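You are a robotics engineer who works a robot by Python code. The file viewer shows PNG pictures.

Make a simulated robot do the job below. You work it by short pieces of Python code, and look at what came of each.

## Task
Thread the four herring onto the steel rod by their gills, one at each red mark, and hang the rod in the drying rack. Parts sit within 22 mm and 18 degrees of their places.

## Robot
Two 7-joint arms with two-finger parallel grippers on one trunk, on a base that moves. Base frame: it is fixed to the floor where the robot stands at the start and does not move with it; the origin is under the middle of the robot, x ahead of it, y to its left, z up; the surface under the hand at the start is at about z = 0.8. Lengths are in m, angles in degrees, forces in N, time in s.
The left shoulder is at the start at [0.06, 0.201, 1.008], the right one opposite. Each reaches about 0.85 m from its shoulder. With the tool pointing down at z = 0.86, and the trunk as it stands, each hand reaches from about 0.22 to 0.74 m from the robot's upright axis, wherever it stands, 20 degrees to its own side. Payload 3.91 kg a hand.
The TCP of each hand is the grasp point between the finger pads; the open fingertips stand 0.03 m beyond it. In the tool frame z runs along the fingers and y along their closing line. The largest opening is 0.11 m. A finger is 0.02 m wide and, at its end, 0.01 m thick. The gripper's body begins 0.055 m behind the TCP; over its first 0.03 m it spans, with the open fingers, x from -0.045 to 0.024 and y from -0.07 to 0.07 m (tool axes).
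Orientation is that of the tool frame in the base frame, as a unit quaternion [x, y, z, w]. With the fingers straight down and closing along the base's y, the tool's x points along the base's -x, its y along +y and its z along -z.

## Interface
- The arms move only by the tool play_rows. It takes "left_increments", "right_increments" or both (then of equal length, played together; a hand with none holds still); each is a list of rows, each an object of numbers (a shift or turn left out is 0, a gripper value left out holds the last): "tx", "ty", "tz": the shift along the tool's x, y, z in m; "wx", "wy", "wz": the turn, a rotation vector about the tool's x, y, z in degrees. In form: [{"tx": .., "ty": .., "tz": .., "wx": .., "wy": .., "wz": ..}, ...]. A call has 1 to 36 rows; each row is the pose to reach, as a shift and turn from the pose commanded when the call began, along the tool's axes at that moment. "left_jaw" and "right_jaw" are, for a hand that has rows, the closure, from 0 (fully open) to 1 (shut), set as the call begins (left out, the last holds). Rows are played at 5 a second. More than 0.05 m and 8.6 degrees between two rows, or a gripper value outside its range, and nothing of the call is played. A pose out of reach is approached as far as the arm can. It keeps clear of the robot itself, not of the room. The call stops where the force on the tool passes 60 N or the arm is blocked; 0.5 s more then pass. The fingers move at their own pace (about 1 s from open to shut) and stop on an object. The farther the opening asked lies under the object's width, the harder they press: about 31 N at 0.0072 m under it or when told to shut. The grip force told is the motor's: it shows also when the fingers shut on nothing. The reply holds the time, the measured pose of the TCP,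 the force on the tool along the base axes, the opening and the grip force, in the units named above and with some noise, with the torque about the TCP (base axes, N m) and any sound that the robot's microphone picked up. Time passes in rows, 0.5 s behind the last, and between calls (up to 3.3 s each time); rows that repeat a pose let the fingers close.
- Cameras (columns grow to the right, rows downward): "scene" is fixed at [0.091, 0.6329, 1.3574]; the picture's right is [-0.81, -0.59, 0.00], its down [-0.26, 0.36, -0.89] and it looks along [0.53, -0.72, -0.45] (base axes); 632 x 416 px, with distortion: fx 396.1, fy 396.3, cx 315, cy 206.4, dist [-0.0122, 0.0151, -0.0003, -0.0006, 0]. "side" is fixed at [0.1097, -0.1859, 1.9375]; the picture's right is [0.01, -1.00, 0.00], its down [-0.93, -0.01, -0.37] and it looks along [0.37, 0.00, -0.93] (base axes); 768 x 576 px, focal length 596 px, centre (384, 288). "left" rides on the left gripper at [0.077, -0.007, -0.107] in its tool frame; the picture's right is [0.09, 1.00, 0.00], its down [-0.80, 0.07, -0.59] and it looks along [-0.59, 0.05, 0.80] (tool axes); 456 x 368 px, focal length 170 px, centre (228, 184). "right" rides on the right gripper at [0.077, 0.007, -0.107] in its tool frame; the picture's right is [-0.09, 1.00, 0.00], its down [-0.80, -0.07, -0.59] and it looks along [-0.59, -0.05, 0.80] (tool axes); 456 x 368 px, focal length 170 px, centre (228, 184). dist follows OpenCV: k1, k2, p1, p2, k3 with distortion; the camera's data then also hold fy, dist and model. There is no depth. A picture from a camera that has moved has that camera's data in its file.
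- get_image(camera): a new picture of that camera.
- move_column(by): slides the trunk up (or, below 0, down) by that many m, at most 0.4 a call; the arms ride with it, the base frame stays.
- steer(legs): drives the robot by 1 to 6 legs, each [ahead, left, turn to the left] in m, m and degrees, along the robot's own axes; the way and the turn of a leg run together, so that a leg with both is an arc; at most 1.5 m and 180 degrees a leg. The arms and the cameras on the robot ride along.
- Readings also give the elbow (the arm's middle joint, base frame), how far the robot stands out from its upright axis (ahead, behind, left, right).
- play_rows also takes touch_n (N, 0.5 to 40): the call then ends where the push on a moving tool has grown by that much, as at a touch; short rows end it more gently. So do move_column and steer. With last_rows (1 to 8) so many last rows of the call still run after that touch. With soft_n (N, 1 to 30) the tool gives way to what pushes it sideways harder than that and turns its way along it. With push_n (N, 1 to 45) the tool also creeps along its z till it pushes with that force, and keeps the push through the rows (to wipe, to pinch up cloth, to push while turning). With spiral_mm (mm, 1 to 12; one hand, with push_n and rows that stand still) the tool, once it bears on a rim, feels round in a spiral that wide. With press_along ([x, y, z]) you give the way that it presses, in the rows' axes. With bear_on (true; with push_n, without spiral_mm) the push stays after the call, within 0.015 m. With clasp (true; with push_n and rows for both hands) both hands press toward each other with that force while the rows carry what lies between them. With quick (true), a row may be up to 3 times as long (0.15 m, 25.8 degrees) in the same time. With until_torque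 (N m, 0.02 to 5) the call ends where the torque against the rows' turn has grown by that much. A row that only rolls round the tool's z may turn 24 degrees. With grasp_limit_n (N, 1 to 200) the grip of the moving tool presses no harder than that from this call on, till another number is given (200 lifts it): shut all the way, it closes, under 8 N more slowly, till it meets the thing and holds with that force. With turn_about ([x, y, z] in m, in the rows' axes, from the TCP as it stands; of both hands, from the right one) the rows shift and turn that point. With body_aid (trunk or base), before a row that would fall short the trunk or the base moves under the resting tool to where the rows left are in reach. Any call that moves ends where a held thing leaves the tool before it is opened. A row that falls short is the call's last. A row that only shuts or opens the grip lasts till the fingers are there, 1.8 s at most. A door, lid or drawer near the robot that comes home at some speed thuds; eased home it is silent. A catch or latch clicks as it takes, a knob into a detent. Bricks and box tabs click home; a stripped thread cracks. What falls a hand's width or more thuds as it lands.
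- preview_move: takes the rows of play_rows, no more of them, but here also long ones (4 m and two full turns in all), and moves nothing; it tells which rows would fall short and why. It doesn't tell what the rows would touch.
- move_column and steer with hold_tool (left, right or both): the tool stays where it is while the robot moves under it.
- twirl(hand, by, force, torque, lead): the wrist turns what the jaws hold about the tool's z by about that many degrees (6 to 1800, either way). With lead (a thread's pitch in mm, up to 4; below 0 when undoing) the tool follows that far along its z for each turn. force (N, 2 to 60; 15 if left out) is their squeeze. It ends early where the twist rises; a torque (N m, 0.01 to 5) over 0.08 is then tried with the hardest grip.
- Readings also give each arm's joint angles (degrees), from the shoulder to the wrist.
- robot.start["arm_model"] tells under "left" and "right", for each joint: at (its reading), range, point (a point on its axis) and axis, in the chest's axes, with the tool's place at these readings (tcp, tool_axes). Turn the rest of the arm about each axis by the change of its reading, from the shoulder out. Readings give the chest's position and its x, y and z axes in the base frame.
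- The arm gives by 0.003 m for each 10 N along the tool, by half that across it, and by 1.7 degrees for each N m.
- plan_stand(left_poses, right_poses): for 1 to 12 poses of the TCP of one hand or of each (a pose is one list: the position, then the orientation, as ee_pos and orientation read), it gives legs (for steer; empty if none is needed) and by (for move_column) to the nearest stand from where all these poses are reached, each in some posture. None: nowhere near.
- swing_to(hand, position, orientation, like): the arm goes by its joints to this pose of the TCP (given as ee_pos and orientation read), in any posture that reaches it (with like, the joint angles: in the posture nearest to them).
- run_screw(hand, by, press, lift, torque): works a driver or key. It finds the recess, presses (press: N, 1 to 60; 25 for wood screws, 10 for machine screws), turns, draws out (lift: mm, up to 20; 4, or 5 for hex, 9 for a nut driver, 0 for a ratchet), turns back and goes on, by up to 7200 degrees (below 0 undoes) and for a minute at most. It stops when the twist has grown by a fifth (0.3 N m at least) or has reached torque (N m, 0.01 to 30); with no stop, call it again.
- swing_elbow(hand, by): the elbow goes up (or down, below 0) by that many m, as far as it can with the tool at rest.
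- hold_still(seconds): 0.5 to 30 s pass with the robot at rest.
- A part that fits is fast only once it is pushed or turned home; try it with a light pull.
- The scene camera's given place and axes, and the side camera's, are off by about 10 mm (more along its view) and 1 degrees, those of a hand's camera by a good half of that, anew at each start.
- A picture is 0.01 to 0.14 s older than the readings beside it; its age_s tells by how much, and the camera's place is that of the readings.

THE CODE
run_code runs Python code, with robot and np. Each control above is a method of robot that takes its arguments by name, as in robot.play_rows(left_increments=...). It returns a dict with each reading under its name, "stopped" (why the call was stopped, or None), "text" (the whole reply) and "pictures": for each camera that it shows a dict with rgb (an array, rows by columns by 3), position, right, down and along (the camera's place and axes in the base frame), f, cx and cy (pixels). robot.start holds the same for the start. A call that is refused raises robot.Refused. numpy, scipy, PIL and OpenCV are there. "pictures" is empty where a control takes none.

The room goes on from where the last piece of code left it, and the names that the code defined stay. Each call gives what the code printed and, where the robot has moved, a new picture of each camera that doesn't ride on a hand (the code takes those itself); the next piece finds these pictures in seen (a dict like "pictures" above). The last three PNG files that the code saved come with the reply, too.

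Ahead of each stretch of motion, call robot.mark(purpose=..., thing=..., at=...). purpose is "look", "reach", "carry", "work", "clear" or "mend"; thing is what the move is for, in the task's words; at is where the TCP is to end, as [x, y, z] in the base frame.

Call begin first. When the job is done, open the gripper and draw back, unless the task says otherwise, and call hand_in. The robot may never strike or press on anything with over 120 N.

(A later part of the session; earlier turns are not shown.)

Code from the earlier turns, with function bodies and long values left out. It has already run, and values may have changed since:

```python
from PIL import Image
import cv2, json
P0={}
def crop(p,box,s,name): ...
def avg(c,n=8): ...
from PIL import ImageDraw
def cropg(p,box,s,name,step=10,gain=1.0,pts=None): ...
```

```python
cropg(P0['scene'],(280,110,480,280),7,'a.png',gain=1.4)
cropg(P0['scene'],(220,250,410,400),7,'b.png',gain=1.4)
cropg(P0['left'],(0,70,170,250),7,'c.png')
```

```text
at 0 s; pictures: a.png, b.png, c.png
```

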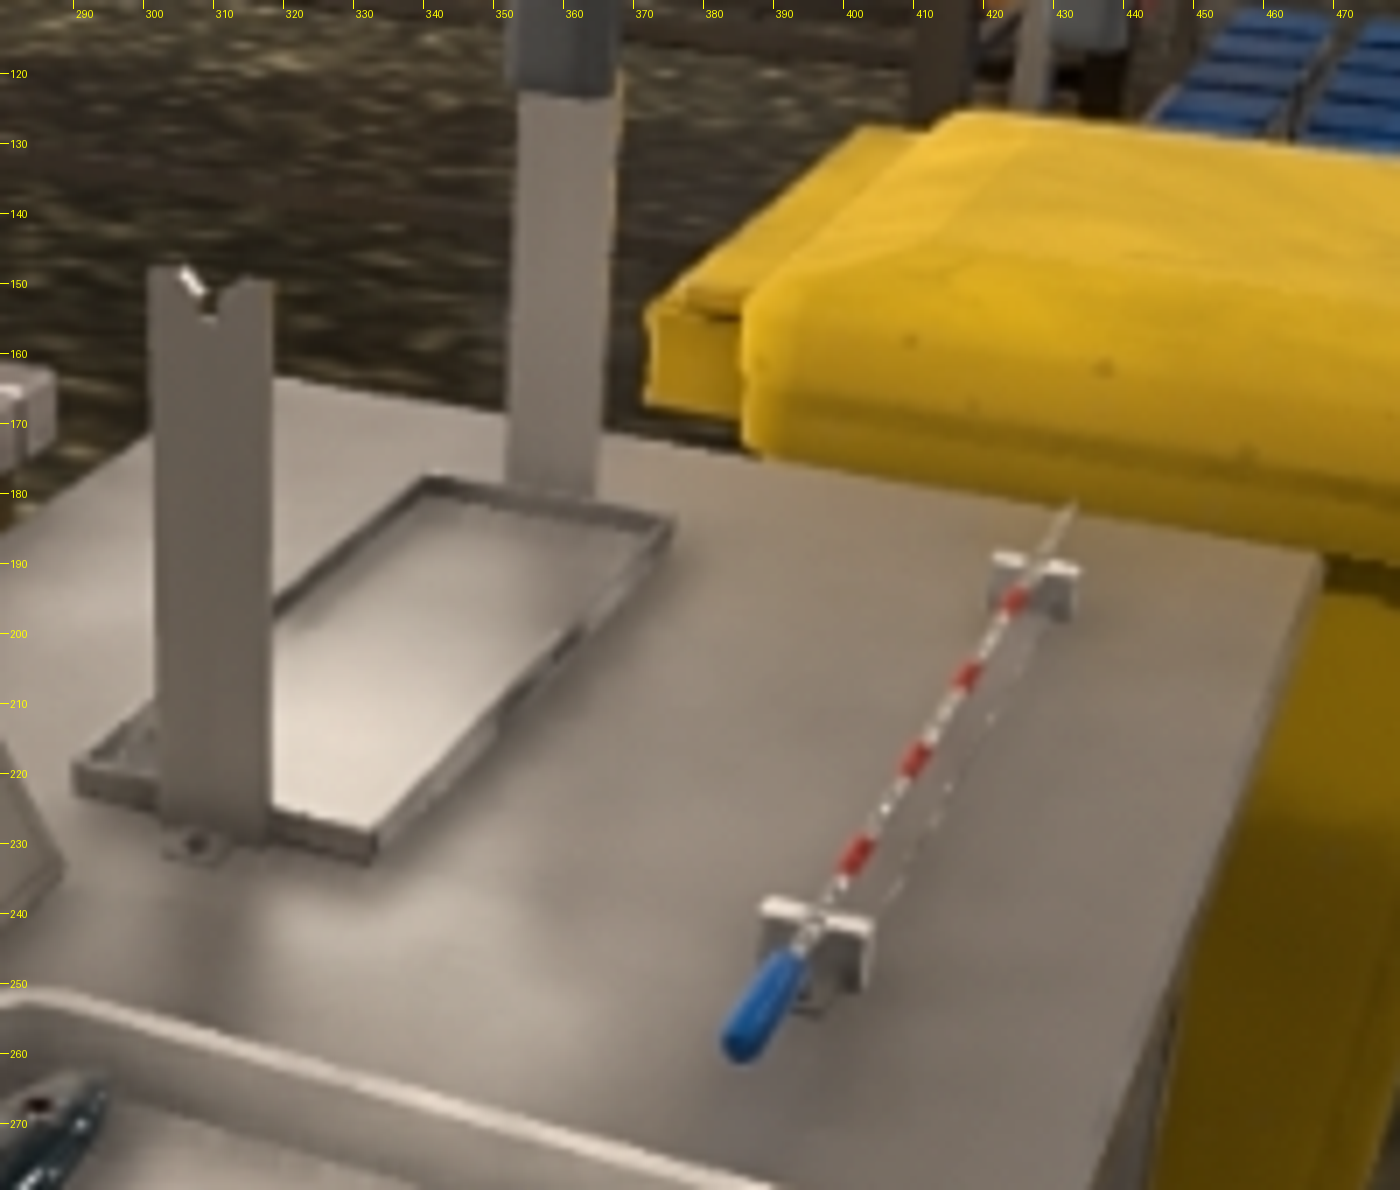

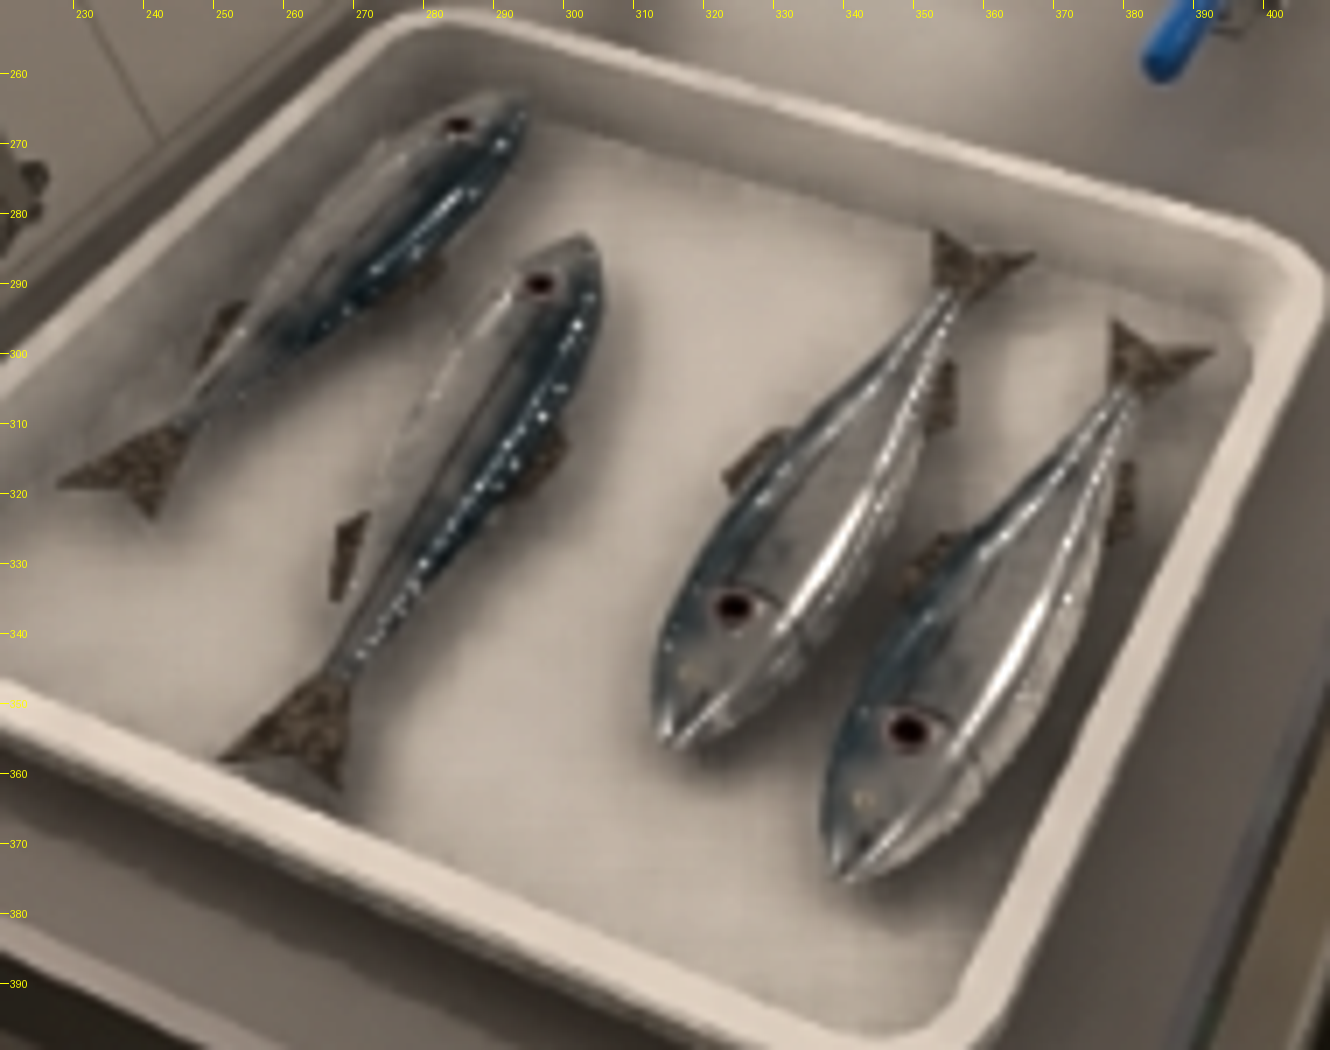

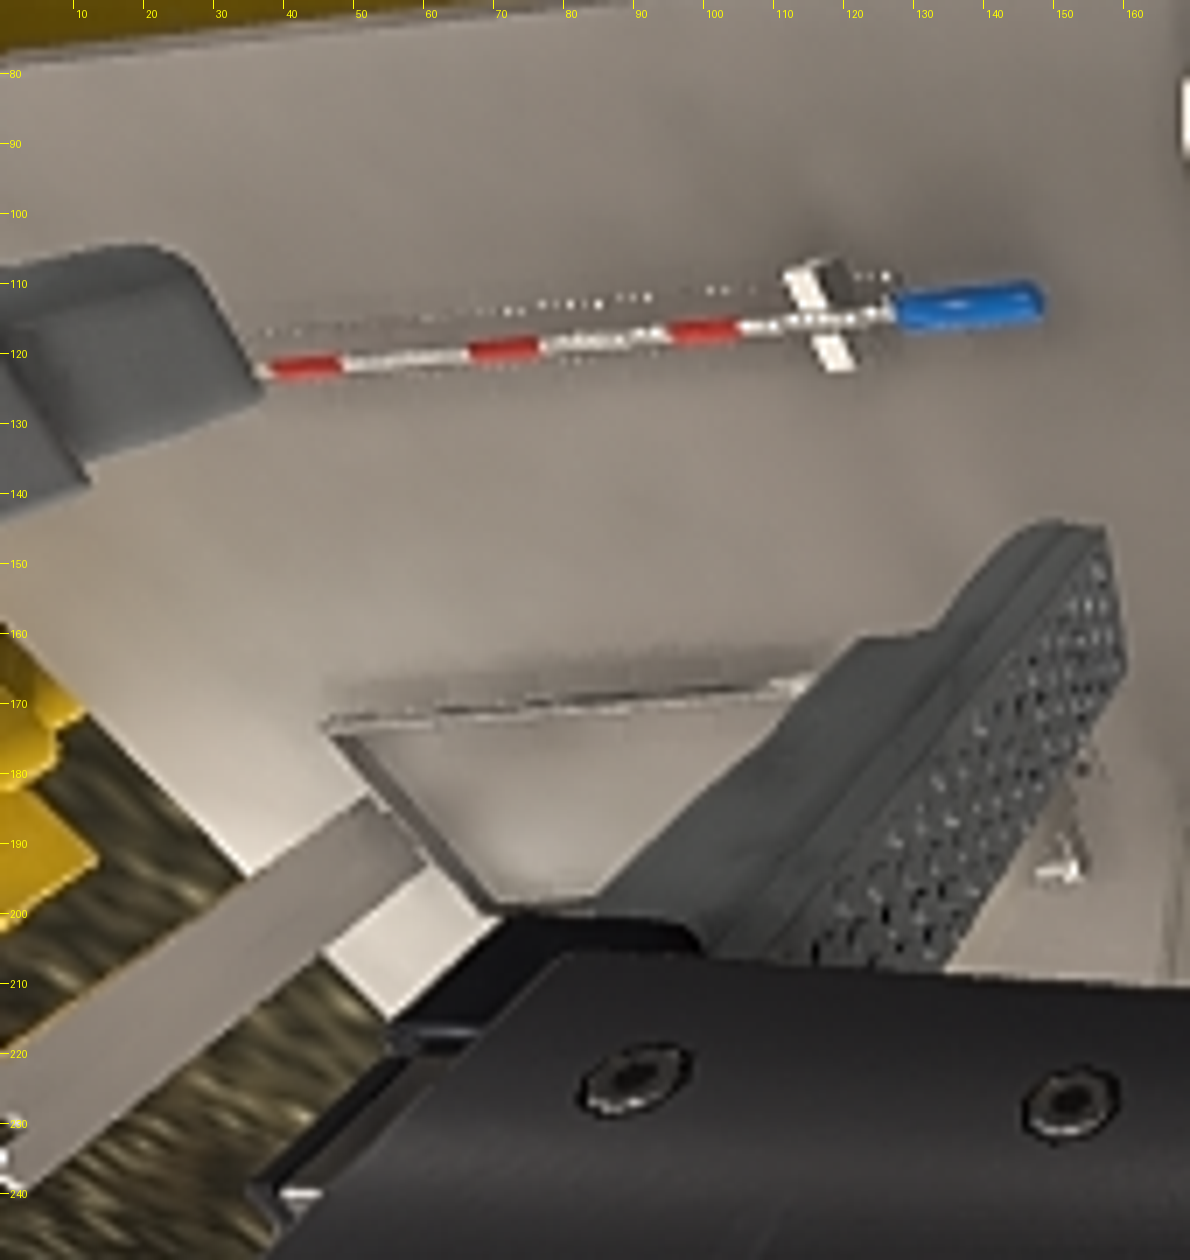

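```python
from scipy.spatial.transform import Rotation as Rot, Slerp
from scipy.optimize import least_squares
np.set_printoptions(precision=4,suppress=True,linewidth=160)
def cv(box,s,d): return {k:(box[0]+v[0]/s,box[1]+v[1]/s) for k,v in d.items()}
OBS=[] # (camname, pic, {name:(u,v)})
o=cv((160,40),8,dict(g1=(770,388),g2=(716,569),g3=(490,868),g4=(369,1014),n1=(880,378),n2=(822,548),n3=(402,879),t1a=(221,366),t1b=(234,470),t2a=(207,567),t2b=(226,657),t3a=(942,712),t3b=(943,791),t4a=(792,944),t4b=(785,1006),TNL=(1171,62)))
o.update(cv((0,70),7,dict(m1=(704,331),m2=(504,350),m3=(306,368),hs=(895,312),he=(1043,300),rNR=(328,728))))
OBS.append(('left',P0['left'],o))
o=cv((250,0),7,dict(g1=(805,524),g2=(722,712),g4=(314,1187),n1=(914,484),n2=(821,670),n3=(352,1058),n4=(225,1198),t1a=(240,616),t1b=(243,710),t2a=(203,806),t2b=(213,884),t3a=(921,812),t3b=(911,886),t4a=(727,1060),t4b=(714,1118),TNL=(1263,96)))
o.update(cv((40,100),6,dict(m1=(919,228),m2=(756,273),m3=(602,316),m4=(456,357),tip=(252,413),hs=(1085,183),he=(1204,149),TNR=(34,233))))
OBS.append(('right',P0['right'],o))
o=cv((110,225),6,dict(g1=(421,965),g2=(471,779),g3=(745,406),g4=(914,199),n1=(301,992),n2=(354,810),n3=(872,382),n4=(1043,195),t1a=(1043,941),t1b=(1032,840),t2a=(1079,731),t2b=(1068,637),t3a=(192,641),t3b=(177,549)))
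o.update(cv((340,90),4,dict(m2=(508,917),m3=(689,888),m4=(869,858),tip=(1148,814),TNR=(1298,1035),rNR=(860,522),rFR=(792,302),pLf=(109,238))))
OBS.append(('side',P0['side'],o))
o=cv((220,250),7,dict(g1=(909,731),g2=(734,607),g3=(540,285),g4=(459,125),n1=(843,880),n2=(672,748),t1a=(1217,350),t1b=(1113,316),t2a=(1038,256),t2b=(934,228),t3a=(343,793),t3b=(216,762),t4a=(153,522),t4b=(55,487)))
o.update(cv((280,110),7,dict(m1=(856,857),m2=(915,760),m3=(967,677),m4=(1015,601),tip=(1077,499),hs=(792,958),he=(738,1048),TNR=(1322,557),rNR=(675,516),rFR=(425,477),pLf=(149,267))))
OBS.append(('scene',P0['scene'],o))
CAL={c:np.zeros(6) for c in ['scene','side','left','right']}
def campose(c,p,cal=None):
    d=(cal or CAL)[c]
    R=np.array([p['right'],p['down'],p['along']]).T
    U,_,Vt=np.linalg.svd(R); R=U@Vt
    return np.array(p['position'])+R@d[:3], R@Rot.from_rotvec(d[3:]).as_matrix()
def proj(c,p,X,cal=None):
    t,R=campose(c,p,cal); X=np.atleast_2d(X)
    q=(X-t)@R; x=q[:,0]/q[:,2]; y=q[:,1]/q[:,2]
    if 'dist' in p:
        k1,k2,p1,p2,k3=p['dist']; r2=x*x+y*y; k=1+k1*r2+k2*r2*r2
        x,y=x*k+2*p1*x*y+p2*(r2+2*x*x), y*k+p1*(r2+2*y*y)+2*p2*x*y
    return np.c_[p['cx']+p['f']*x,p['cy']+p.get('fy',p['f'])*y]
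def ray(c,p,uv):
    t,R=campose(c,p)
    if 'dist' in p:
        K=np.array([[p['f'],0,p['cx']],[0,p['fy'],p['cy']],[0,0,1]])
        x,y=cv2.undistortPoints(np.array([[uv]],float),K,np.array(p['dist']))[0,0]
    else: x,y=(uv[0]-p['cx'])/p['f'],(uv[1]-p['cy'])/p['f']
    d=R@np.array([x,y,1]); return t,d/np.linalg.norm(d)
def onz(c,p,uv,z):
    t,d=ray(c,p,uv); return t+d*(z-t[2])/d[2]
def tri(rays):
    A=np.zeros((3,3));b=np.zeros(3)
    for t,d in rays:
        M=np.eye(3)-np.outer(d,d);A+=M;b+=M@t
    return np.linalg.solve(A,b)
def bundle(extra=None,verbose=True):
    global CAL,PT
    cams=list(CAL)
    names=sorted({k for _,_,o in OBS for k in o if sum(k in o2 for _,_,o2 in OBS)>1})
    X0=np.array([tri([ray(c,p,o[k]) for c,p,o in OBS if k in o]) for k in names])
    def res(x):
        cal={c:x[6*i:6*i+6] for i,c in enumerate(cams)}; X=dict(zip(names,x[24:].reshape(-1,3))); r=[]
        for c,p,o in OBS:
            ks=[k for k in o if k in X]
            if ks: r+=list(((proj(c,p,np.array([X[k] for k in ks]),cal)-np.array([o[k] for k in ks]))/0.35).ravel())
        for c in cams:
            h=c in('left','right')
            r+=list(cal[c][:3]/(0.0035 if h else np.array([.007,.007,.012])))+list(cal[c][3:]/np.radians(0.4 if h else 0.7))
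        r+=[(X['TNL'][2]-X['TNR'][2])/0.001,(X['m1'][2]-X['m4'][2])/0.0005]
        if extra: r+=list(extra(cal,X))
        return np.array(r)
    s=least_squares(res,np.r_[np.concatenate([CAL[c] for c in cams]),X0.ravel()],loss='soft_l1',x_scale=0.01)
    CAL={c:s.x[6*i:6*i+6] for i,c in enumerate(cams)}; PT=dict(zip(names,s.x[24:].reshape(-1,3)))
    print('rms',np.sqrt(np.mean(s.fun**2)))
    for c in cams: print(c,CAL[c][:3]*1000,np.degrees(CAL[c][3:]))
    if verbose:
        for k in names: print(k,PT[k],[round(float(np.linalg.norm(proj(c,p,PT[k])[0]-o[k])),1) for c,p,o in OBS if k in o])
bundle()
```

```text
rms 0.5938736033968378
scene [ 3.265  -0.5571  3.0965] [ 0.9311 -0.3622 -0.334 ]
side [-2.2456 -7.6654  7.0818] [-0.6433  0.5999  0.2755]
left [ 4.1842  0.2378 -2.3239] [-0.0292  0.103  -0.1975]
right [-3.4056 -0.6626  1.8441] [-0.5374 -0.6603  0.2539]
TNL [0.2434 0.3017 0.8045] [0.2, 0.2]
TNR [ 0.4251 -0.7416  0.8043] [0.3, 0.0, 0.4]
g1 [0.3424 0.1867 0.8316] [0.2, 0.1, 0.1, 0.2]
g2 [0.4015 0.1782 0.8316] [0.1, 0.1, 0.1, 0.1]
g3 [0.5273 0.1036 0.8312] [0.2, 0.1, 0.1]
g4 [0.6018 0.0539 0.8315] [0.2, 0.2, 0.0, 0.0]
he [ 0.4342 -0.1195  0.8285] [0.4, 0.2, 0.1]
hs [ 0.4434 -0.179   0.8327] [0.4, 0.2, 0.2]
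m1 [ 0.4589 -0.2643  0.8311] [0.1, 0.0, 0.1]
m2 [ 0.4746 -0.3529  0.8316] [0.1, 0.2, 0.1, 0.1]
m3 [ 0.4902 -0.4421  0.8315] [0.2, 0.2, 0.1, 0.3]
m4 [ 0.5062 -0.5318  0.8311] [0.2, 0.1, 0.1]
n1 [0.3357 0.2263 0.8214] [0.5, 0.2, 0.1, 0.0]
n2 [0.3931 0.2175 0.8204] [0.0, 0.1, 0.5, 0.3]
n3 [0.54   0.0656 0.8206] [0.1, 0.4, 0.2]
n4 [0.6027 0.0107 0.8331] [0.2, 0.1]
pLf [ 0.7184 -0.1596  1.0435] [0.3, 1.0]
rFR [ 0.8312 -0.5262  0.8179] [0.1, 0.2]
rNR [ 0.6958 -0.5488  0.8208] [0.4, 0.2, 0.6]
t1a [ 0.353  -0.0029  0.8216] [0.5, 0.1, 0.3, 0.1]
t1b [0.3853 0.0018 0.8221] [0.2, 0.1, 0.3, 0.1]
t2a [ 0.42   -0.0108  0.8216] [0.2, 0.0, 0.3, 0.5]
t2b [ 0.4525 -0.0048  0.8211] [0.1, 0.3, 0.3, 0.3]
t3a [0.4494 0.2772 0.8201] [0.3, 0.5, 0.1, 0.3]
t3b [0.4818 0.2877 0.8185] [0.0, 0.1, 0.2, 0.1]
t4a [0.5566 0.2379 0.8194] [0.4, 0.2, 0.2]
t4b [0.5896 0.2433 0.8177] [0.2, 0.2, 0.1]
tip [ 0.5312 -0.6731  0.8287] [1.1, 0.2, 0.5]
at 0 s; pictures: none, as the robot has not moved
```

```python
def ortho(c,p,x0,x1,y0,y1,z,res,name,gain=1.0,step=0.02,polys=None):
    xs=np.arange(x1,x0,-res); ys=np.arange(y1,y0,-res)
    Xg,Yg=np.meshgrid(xs,ys,indexing='ij')
    uv=proj(c,p,np.c_[Xg.ravel(),Yg.ravel(),np.full(Xg.size,z)]).reshape(*Xg.shape,2).astype(np.float32)-0.5
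    a=cv2.remap(p['rgb'],uv[...,0],uv[...,1],cv2.INTER_CUBIC)
    im=Image.fromarray(np.clip(a*gain,0,255).astype(np.uint8)); d=ImageDraw.Draw(im)
    for x in np.arange(np.ceil(x0/step)*step,x1,step):
        Y=(x1-x)/res; d.line([(0,Y),(10,Y)],fill=(255,255,0)); d.text((12,Y-5),'%.2f'%x,fill=(255,255,0))
    for y in np.arange(np.ceil(y0/step)*step,y1,step):
        X=(y1-y)/res; d.line([(X,0),(X,10)],fill=(255,255,0)); d.text((X-10,12),'%.2f'%y,fill=(255,255,0))
    for pl in polys or []:
        d.line([((y1-q[1])/res,(x1-q[0])/res) for q in pl],fill=(0,255,0))
    im.save(name)
ortho('left',P0['left'],0.25,0.70,-0.08,0.37,0.821,0.0004,'a.png')
ortho('side',P0['side'],0.25,0.70,-0.08,0.37,0.821,0.0004,'b.png',gain=1.4)
cropg(P0['scene'],(320,0,520,140),6,'c.png',gain=2)
AM=robot.start['arm_model']
ST=robot.start
def fk(h,q,st=None,full=False):
    st=st or ST; m=AM[h]; R=np.eye(3); t=np.zeros(3); pts=[]; axs=[]
    for i in range(7):
        a=np.array(m['axis'][i]); a=a/np.linalg.norm(a); p=np.array(m['point'][i])
        pts.append(R@p+t); axs.append(R@a)
        Ri=Rot.from_rotvec(a*np.radians(q[i]-m['at'][i])).as_matrix()
        t=R@(p-Ri@p)+t; R=R@Ri
    C=np.array(st['chest axes']).T; c=np.array(st['chest position'])
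    P=C@(R@np.array(m['tcp'])+t)+c; RR=C@R@np.array(m['tool_axes']).T
    if full: return P,RR,np.array(pts)@C.T+c,np.array(axs)@C.T
    return P,RR
for h in ['left','right']:
    P,R,pts,ax=fk(h,ST[h+'_joint angles'],full=True); print(P,ST[h+'_ee_pos']); print(np.linalg.norm(pts[3]-pts[1]),np.linalg.norm(pts[5]-pts[3]))
    print(fk(h,[0]*7,full=True))
# sheet corners
for nm,a,b in [('TL',(84.6,98),(96,191)),('TR',(322,68),(239,136)),('BR',(341,207),(289,234))]:
    print(nm,tri([ray('side',P0['side'],a),ray('scene',P0['scene'],b)]))
print('sheet BR',onz('scene',P0['scene'],(289,234),0.804),'BL',onz('scene',P0['scene'],(178,329),0.804))
```

```text
[0.3596 0.1074 1.253 ] [0.3611, 0.1054, 1.2519]
0.3380127935113151 0.31204083543382616
(array([0.0594, 0.4955, 1.8115]), array([[ 1.    , -0.    , -0.    ],
       [ 0.    ,  0.9393,  0.343 ],
       [ 0.    , -0.343 ,  0.9393]]), array([[0.0592, 0.1469, 0.8571],
       [0.0593, 0.2022, 1.0083],
       [0.0592, 0.2369, 1.1035],
       [0.0592, 0.3181, 1.3258],
       [0.0593, 0.3523, 1.4197],
       [0.0593, 0.4251, 1.619 ],
       [0.0593, 0.4491, 1.6847]]), array([[-0.0001,  0.3429,  0.9394],
       [ 0.0001,  0.9394, -0.3429],
       [-0.    , -0.343 , -0.9393],
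       [ 0.0001,  0.9394, -0.3429],
       [-0.    , -0.3429, -0.9394],
       [ 0.0001,  0.9394, -0.343 ],
       [ 0.    , -0.343 , -0.9393]]))
[ 0.3478 -0.1402  1.2186] [0.3497, -0.1405, 1.2179]
0.3379662002525609 0.3119931160049957
(array([ 0.0592, -0.4938,  1.8115]), array([[ 1.    ,  0.0001, -0.    ],
       [-0.0001,  0.9394, -0.3429],
       [-0.    ,  0.3429,  0.9394]]), array([[ 0.0592, -0.1455,  0.8571],
       [ 0.0593, -0.2007,  1.0083],
       [ 0.0593, -0.2355,  1.1036],
       [ 0.0593, -0.3166,  1.3258],
       [ 0.0592, -0.3508,  1.4196],
       [ 0.0592, -0.4235,  1.6189],
       [ 0.0592, -0.4475,  1.6846]]), array([[ 0.0001,  0.3429, -0.9394],
       [-0.0001,  0.9394,  0.3429],
       [ 0.    , -0.3429,  0.9394],
       [ 0.    ,  0.9394,  0.3429],
       [ 0.    , -0.3429,  0.9394],
       [ 0.0001,  0.9394,  0.3429],
       [-0.    , -0.3429,  0.9394]]))
TL [0.8018 0.3369 1.0707]
TR [ 0.8694 -0.0776  1.0706]
BR [ 0.7266 -0.101   0.8108]
sheet BR [ 0.7296 -0.1091  0.804 ] BL [0.6606 0.3105 0.804 ]
at 0 s; pictures: a.png, b.png, c.png
```

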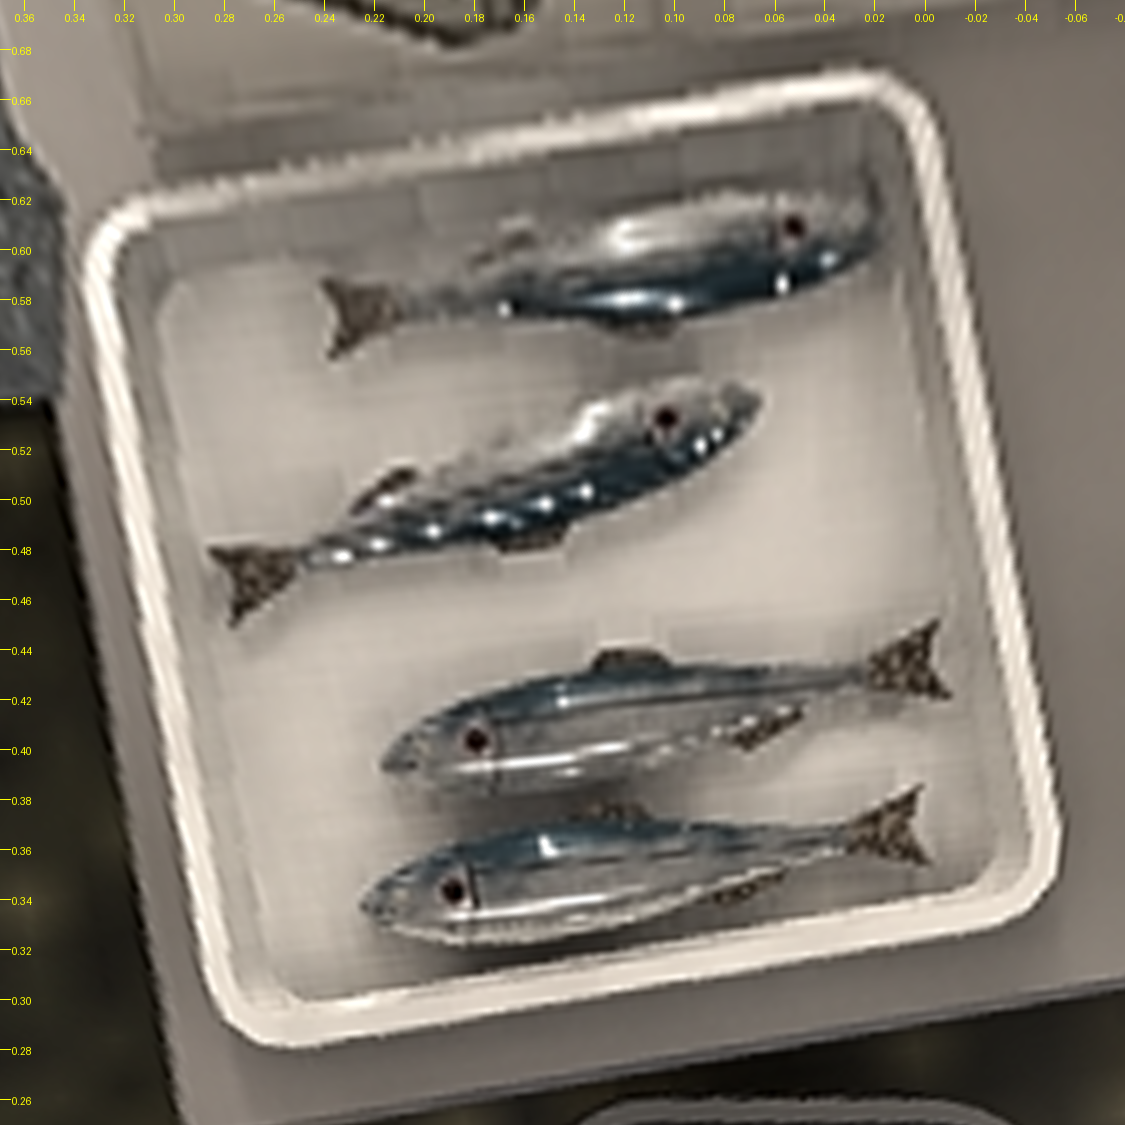

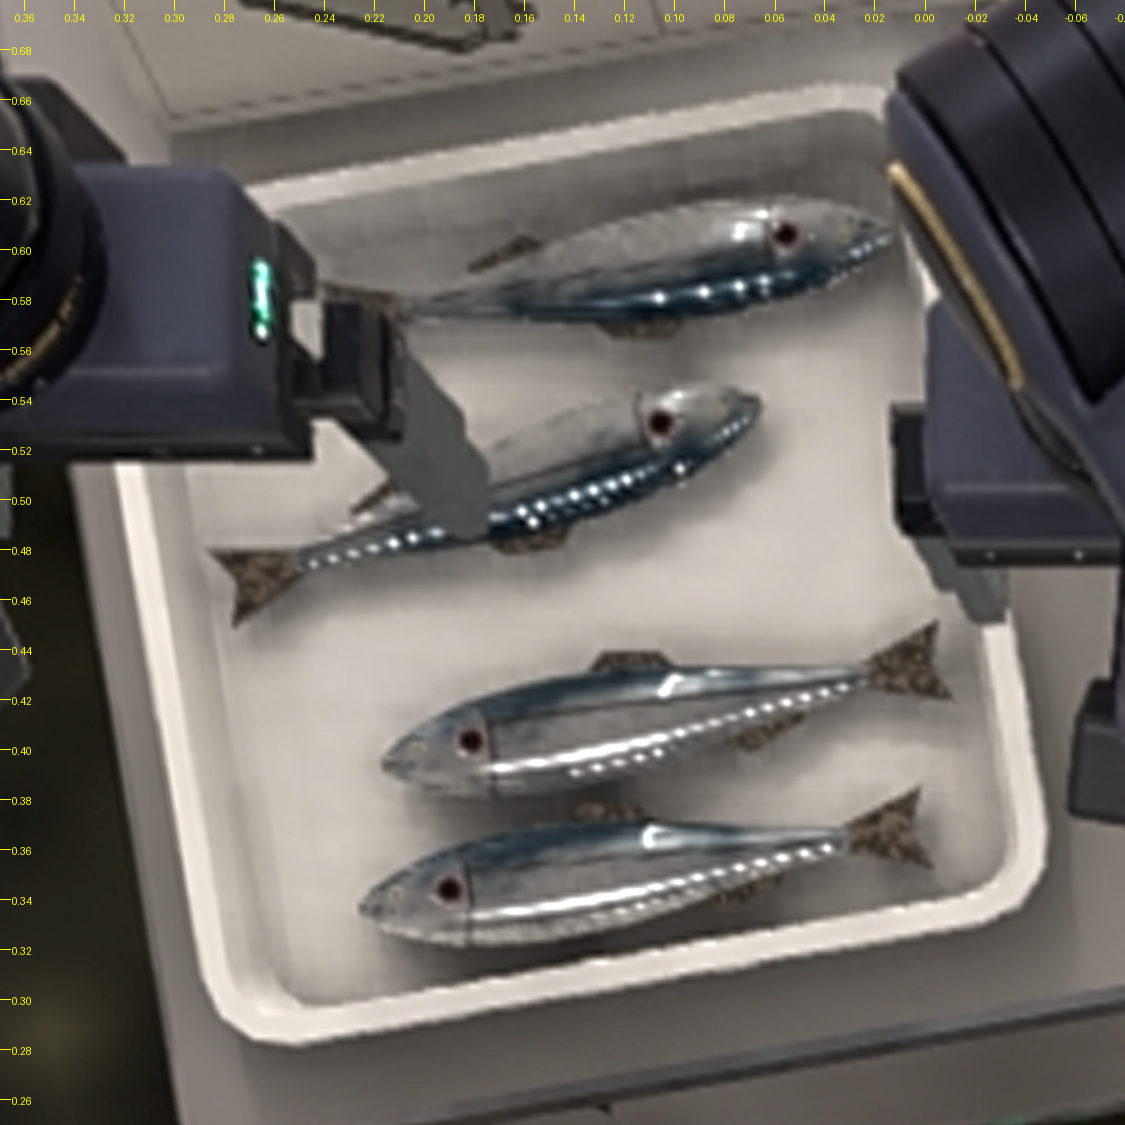

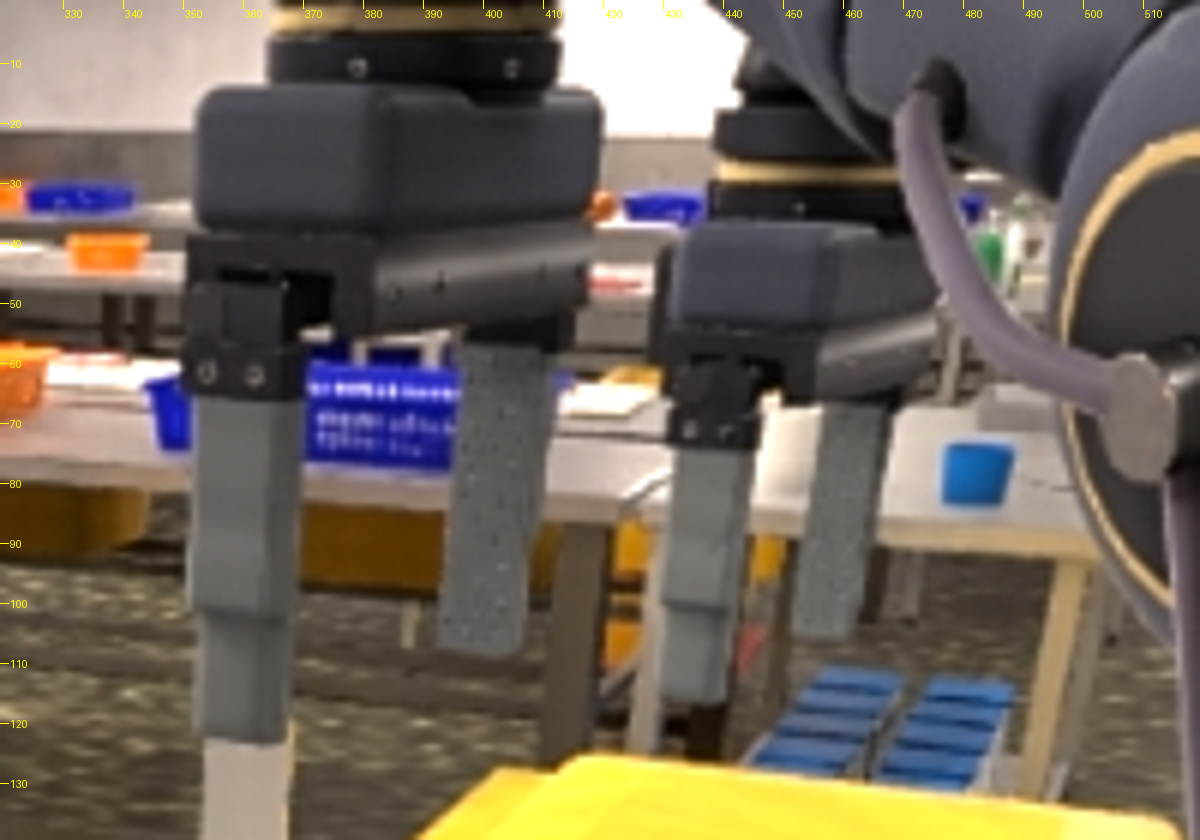

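```python
from scipy.interpolate import CubicSpline, PchipInterpolator
from scipy.spatial.transform import RotationSpline
Z=np.array([0,0,1.])
def U(v): v=np.array(v,float); return v/np.linalg.norm(v)
def hd(a): a=np.radians(a); return np.array([np.cos(a),np.sin(a),0])
def rot(ax,deg): return Rot.from_rotvec(U(ax)*np.radians(deg)).as_matrix()
def frame(x,z): z=U(z); x=U(x-z*(x@z)); return np.c_[x,np.cross(z,x),z]
def pose_of(st,h): return np.array(st[h+'_ee_pos']),Rot.from_quat(st[h+'_orientation']).as_matrix()
def plist(p): return list(map(float,p[0]))+list(map(float,Rot.from_matrix(p[1]).as_quat()))
CMD={h:pose_of(ST,h) for h in ['left','right']}
def rows_for(h,poses):
    p0,R0=CMD[h]; out=[]
    for p,R in poses:
        t=R0.T@(p-p0); w=np.degrees(Rot.from_matrix(R0.T@R).as_rotvec())
        out.append(dict(zip(['tx','ty','tz','wx','wy','wz'],map(float,np.r_[t,w]))))
    return out
def ang(Ra,Rb): return np.degrees(Rot.from_matrix(Ra.T@Rb).magnitude())
def path(wps,n=None,vmax=0.035,wmax=7.5,ramp=3,ramp_end=None):
    # smooth path through the waypoints (first = start), eased at both ends
    ramp_end=ramp if ramp_end is None else ramp_end
    c=[0]
    for a,b in zip(wps[:-1],wps[1:]): c.append(c[-1]+max(np.linalg.norm(a[0]-b[0])/vmax,ang(a[1],b[1])/wmax,1e-3))
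    c=np.array(c); Pf=PchipInterpolator(c,np.array([w[0] for w in wps]))
    qs=[Rot.from_matrix(w[1]).as_quat() for w in wps]
    for i in range(1,len(qs)):
        if qs[i]@qs[i-1]<0: qs[i]=-qs[i]
    Qf=PchipInterpolator(c,np.array(qs))
    s=np.linspace(0,c[-1],600); P=Pf(s); Q=Rot.from_quat(Qf(s))
    ds=np.maximum(np.linalg.norm(np.diff(P,axis=0),axis=1)/vmax,np.degrees((Q[:-1].inv()*Q[1:]).magnitude())/wmax)+1e-9
    L=np.r_[0,np.cumsum(ds)]
    def prof(n):
        i=np.arange(n); return np.minimum(1,np.minimum((i+1)/(ramp+1),(n-i)/(ramp_end+1)))
    if n is None:
        n=2
        while prof(n).sum()<L[-1]: n+=1
    v=prof(n); u=np.interp(np.cumsum(v)/v.sum()*L[-1],L,s)
    return [(Pf(x),Rot.from_quat(Qf(x)).as_matrix()) for x in u]
def brief(r):
    print('t',r['clock'],'stopped',r['stopped'])
    for h in ['left','right']:
        p,R=pose_of(r,h)
        print(h,p,'err mm',(p-CMD[h][0])*1000,'deg',np.degrees(Rot.from_matrix(R@CMD[h][1].T).as_rotvec()).round(2),'F',r[h+'_contact_force'],'T',r[h+'_wrist_torque'],'open',r[h+'_opening'],r[h+'_gripper_force'],'q',r[h+'_joint angles'],'elbow',r[h+'_elbow'])
    known=tuple(k+':' for k in robot.start)
    print([l for l in r['text'].split('\n') if not l.startswith(known)], r['chest position'])
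def play(left=None,right=None,**kw):
    global ST
    a={}
    if left is not None: a['left_increments']=rows_for('left',left)
    if right is not None: a['right_increments']=rows_for('right',right)
    r=robot.play_rows(**a,**kw); ST=r
    for h,ps in (('left',left),('right',right)):
        if ps is not None: CMD[h]=ps[-1] if r['stopped'] is None else pose_of(r,h)
    brief(r); return r
def preview(left=None,right=None):
    a={}
    if left is not None: a['left_increments']=rows_for('left',left)
    if right is not None: a['right_increments']=rows_for('right',right)
    r=robot.preview_move(**a); print(r['text']); return r
def ik(h,pose,q0,st=None,elbow=None):
    lo,hi=np.array(AM[h]['range']).T
    def f(q):
        P,R,pts,_=fk(h,q,st,True)
        r=np.r_[(P-pose[0])*1000,np.degrees(Rot.from_matrix(R.T@pose[1]).as_rotvec())*3,(q-q0)*0.01]
        if elbow is not None: r=np.r_[r,(pts[3]-elbow)*10]
        return r
    s=least_squares(f,np.clip(q0,lo+.1,hi-.1),bounds=(lo,hi)); return s.x,np.linalg.norm(s.fun[:6])
ALPHA=32; BETA=35
def fishgeom(i):
    g=PT['g%d'%i]; t=(PT['t%da'%i]+PT['t%db'%i])/2; h=g-t; h[2]=0; return g,U(h)
def fishpose(i,s=0.04,zc=0.02,zmid=0.8205):
    g,h=fishgeom(i); a=np.radians(ALPHA)
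    R=frame(np.cos(a)*h+np.sin(a)*Z,np.sin(a)*h-np.cos(a)*Z)
    c=g-s*h; c[2]=zmid
    return c-zc*R[:,2],R
d0=PT['m4']-PT['m1']; d0[2]=0; d0=U(d0); b=np.radians(BETA)
Rg=frame(np.sin(b)*d0+np.cos(b)*Z,np.cos(b)*d0-np.sin(b)*Z)
cg=PT['m1']-d0*0.107
Lgrasp=(cg-0.011*Rg[:,2],Rg)
Rh=rot(d0,90)@Rg
if Rh[0,2]<0: Rh=rot(d0,-90)@Rg
print(Rh)
Lhold=(np.array([0.49,0.41,1.27]),Rh); Lfin=(np.array([0.68,-0.11,1.03]),Rh)
u=-d0; a=np.radians(ALPHA)
Rt=frame(np.cos(a)*Z-np.sin(a)*u,np.sin(a)*Z+np.cos(a)*u)
T=Lhold[0]+0.52*d0
thr=[(T+u*k-0.04*Z-0.02*Rt[:,2],Rt) for k in (-0.05,0.415)]
print(robot.plan_stand(left_poses=[plist(p) for p in (Lgrasp,Lhold,Lfin)],right_poses=[plist(fishpose(i)) for i in (1,2,3,4)]+[plist(p) for p in thr])['text'])
st15=dict(ST); st15['chest axes']=rot(Z,15).T.tolist()
for nm,h,p in [('g','left',Lgrasp),('hold','left',Lhold),('fin','left',Lfin)]+[('f%d'%i,'right',fishpose(i)) for i in (1,2,3,4)]+[('thr','right',p) for p in thr]:
    q,e=ik(h,p,np.array(ST[h+'_joint angles']),st15); pts=fk(h,q,st15,True)[2]; print(nm,q.round(0),round(e,1),'elbow',pts[3],'wrist',pts[5])
print(robot.get_image(camera='left')['text'])
```

```text
[[-0.7068  0.      0.7074]
 [-0.7074  0.     -0.7068]
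 [-0.     -1.      0.    ]]
legs: [[0.0, 0.075, 0.0], [0.0, 0.0, 15.0]]
by: 0.0
g [-18.  70.  27.  92.  45.  12.  68.] 0.0 elbow [0.3109 0.2382 1.1498] wrist [0.4095 0.0153 0.955 ]
hold [16. 22. -4. 64. 73. 79. -4.] 0.0 elbow [0.0881 0.3789 1.2895] wrist [0.345  0.555  1.2701]
fin [ -7.  85.  61.  62. -29.  -6.  39.] 0.0 elbow [0.3345 0.273  1.0519] wrist [0.535  0.0349 1.0301]
f1 [-22.  42.   1. 119.  39.  14.  82.] 0.0 elbow [ 0.3132 -0.1313  1.2739] wrist [0.3649 0.0291 1.0113]
f2 [-19.  44.  -3. 109.  32.  25.  81.] 0.0 elbow [ 0.3278 -0.1326  1.2622] wrist [0.4307 0.0217 1.0113]
f3 [-29.  73.   9.  59. -51.  87. -39.] 0.0 elbow [0.3545 0.0038 1.1529] wrist [0.4754 0.2541 1.0113]
f4 [-22.  79.   4.  41. -48.  92. -47.] 0.0 elbow [ 0.3813 -0.0082  1.1144] wrist [0.5776 0.2113 1.0113]
thr [ 41.  40.  26.  65.  83. 105.  79.] 0.0 elbow [ 0.3245 -0.3527  1.2024] wrist [ 0.6225 -0.3392  1.1108]
thr [-3. 59. 37. 69. 91. 57. 45.] 0.0 elbow [ 0.3999 -0.1509  1.1788] wrist [0.5415 0.1187 1.1108]
taken
at 0 s; pictures: scene, side
```

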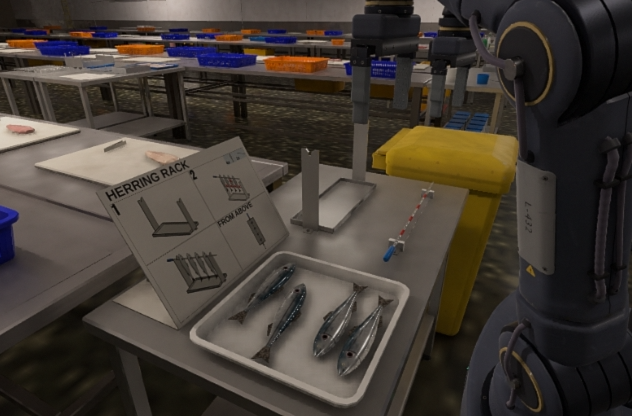

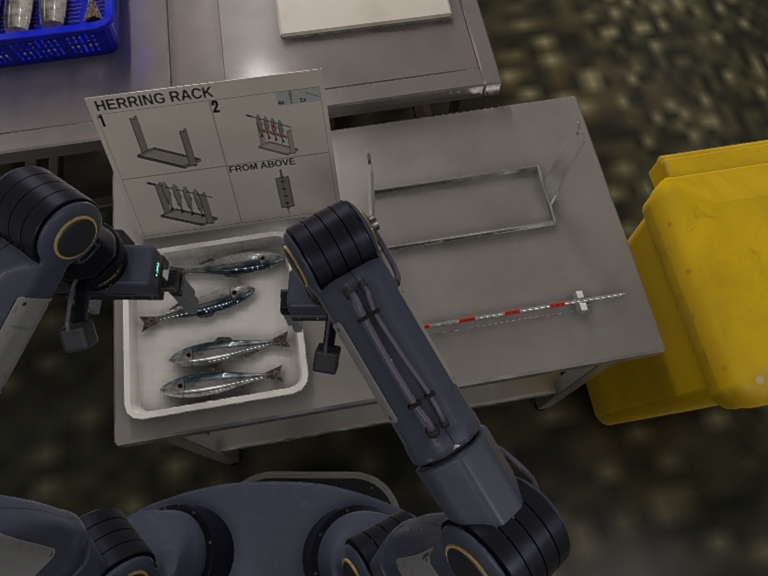

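```python
for nm,p in [('f%d'%i,fishpose(i)) for i in (1,2,3,4)]+[('thr',p) for p in thr]:
    print(nm,robot.plan_stand(right_poses=[plist(p)])['text'].replace('\n',' '))
for p in (Lgrasp,Lhold,Lfin): print(robot.plan_stand(left_poses=[plist(p)])['text'].replace('\n',' '))
def tpts(h,L,st=None):
    p,R=pose_of(st or ST,h); return np.array(L)@R.T+p
L=[[0.077,0,-0.107],[0.1,0,-0.107],[0.11,0,-0.12],[0.09,0,-0.14],[0,0,0.03],[0.024,-0.06,-0.055],[0.024,0.06,-0.055]]
cropg(P0['side'],(20,200,380,400),4,'a.png',step=20,gain=2,pts=np.r_[proj('side',P0['side'],tpts('left',L)),proj('side',P0['side'],tpts('right',L))])
cropg(P0['side'],(0,380,700,576),2,'b.png',step=50,gain=2.5)
cropg(P0['scene'],(330,200,632,416),4,'c.png',step=50,gain=3)
```

```text
f1 legs: [] by: 0.0
f2 legs: [] by: 0.0
f3 legs: [[0.0, 0.075, 0.0], [0.0, 0.0, 15.0]] by: 0.0
f4 legs: [[0.0, 0.075, 0.0], [0.0, 0.0, 30.0]] by: 0.0
thr legs: [[0.0, 0.0, 30.0]] by: 0.0
thr legs: [[0.0, 0.075, 0.0], [0.0, 0.0, 15.0]] by: 0.0
legs: [] by: 0.0
legs: [] by: 0.0
legs: [] by: 0.0
at 0 s; pictures: scene, side, a.png, b.png, c.png
```

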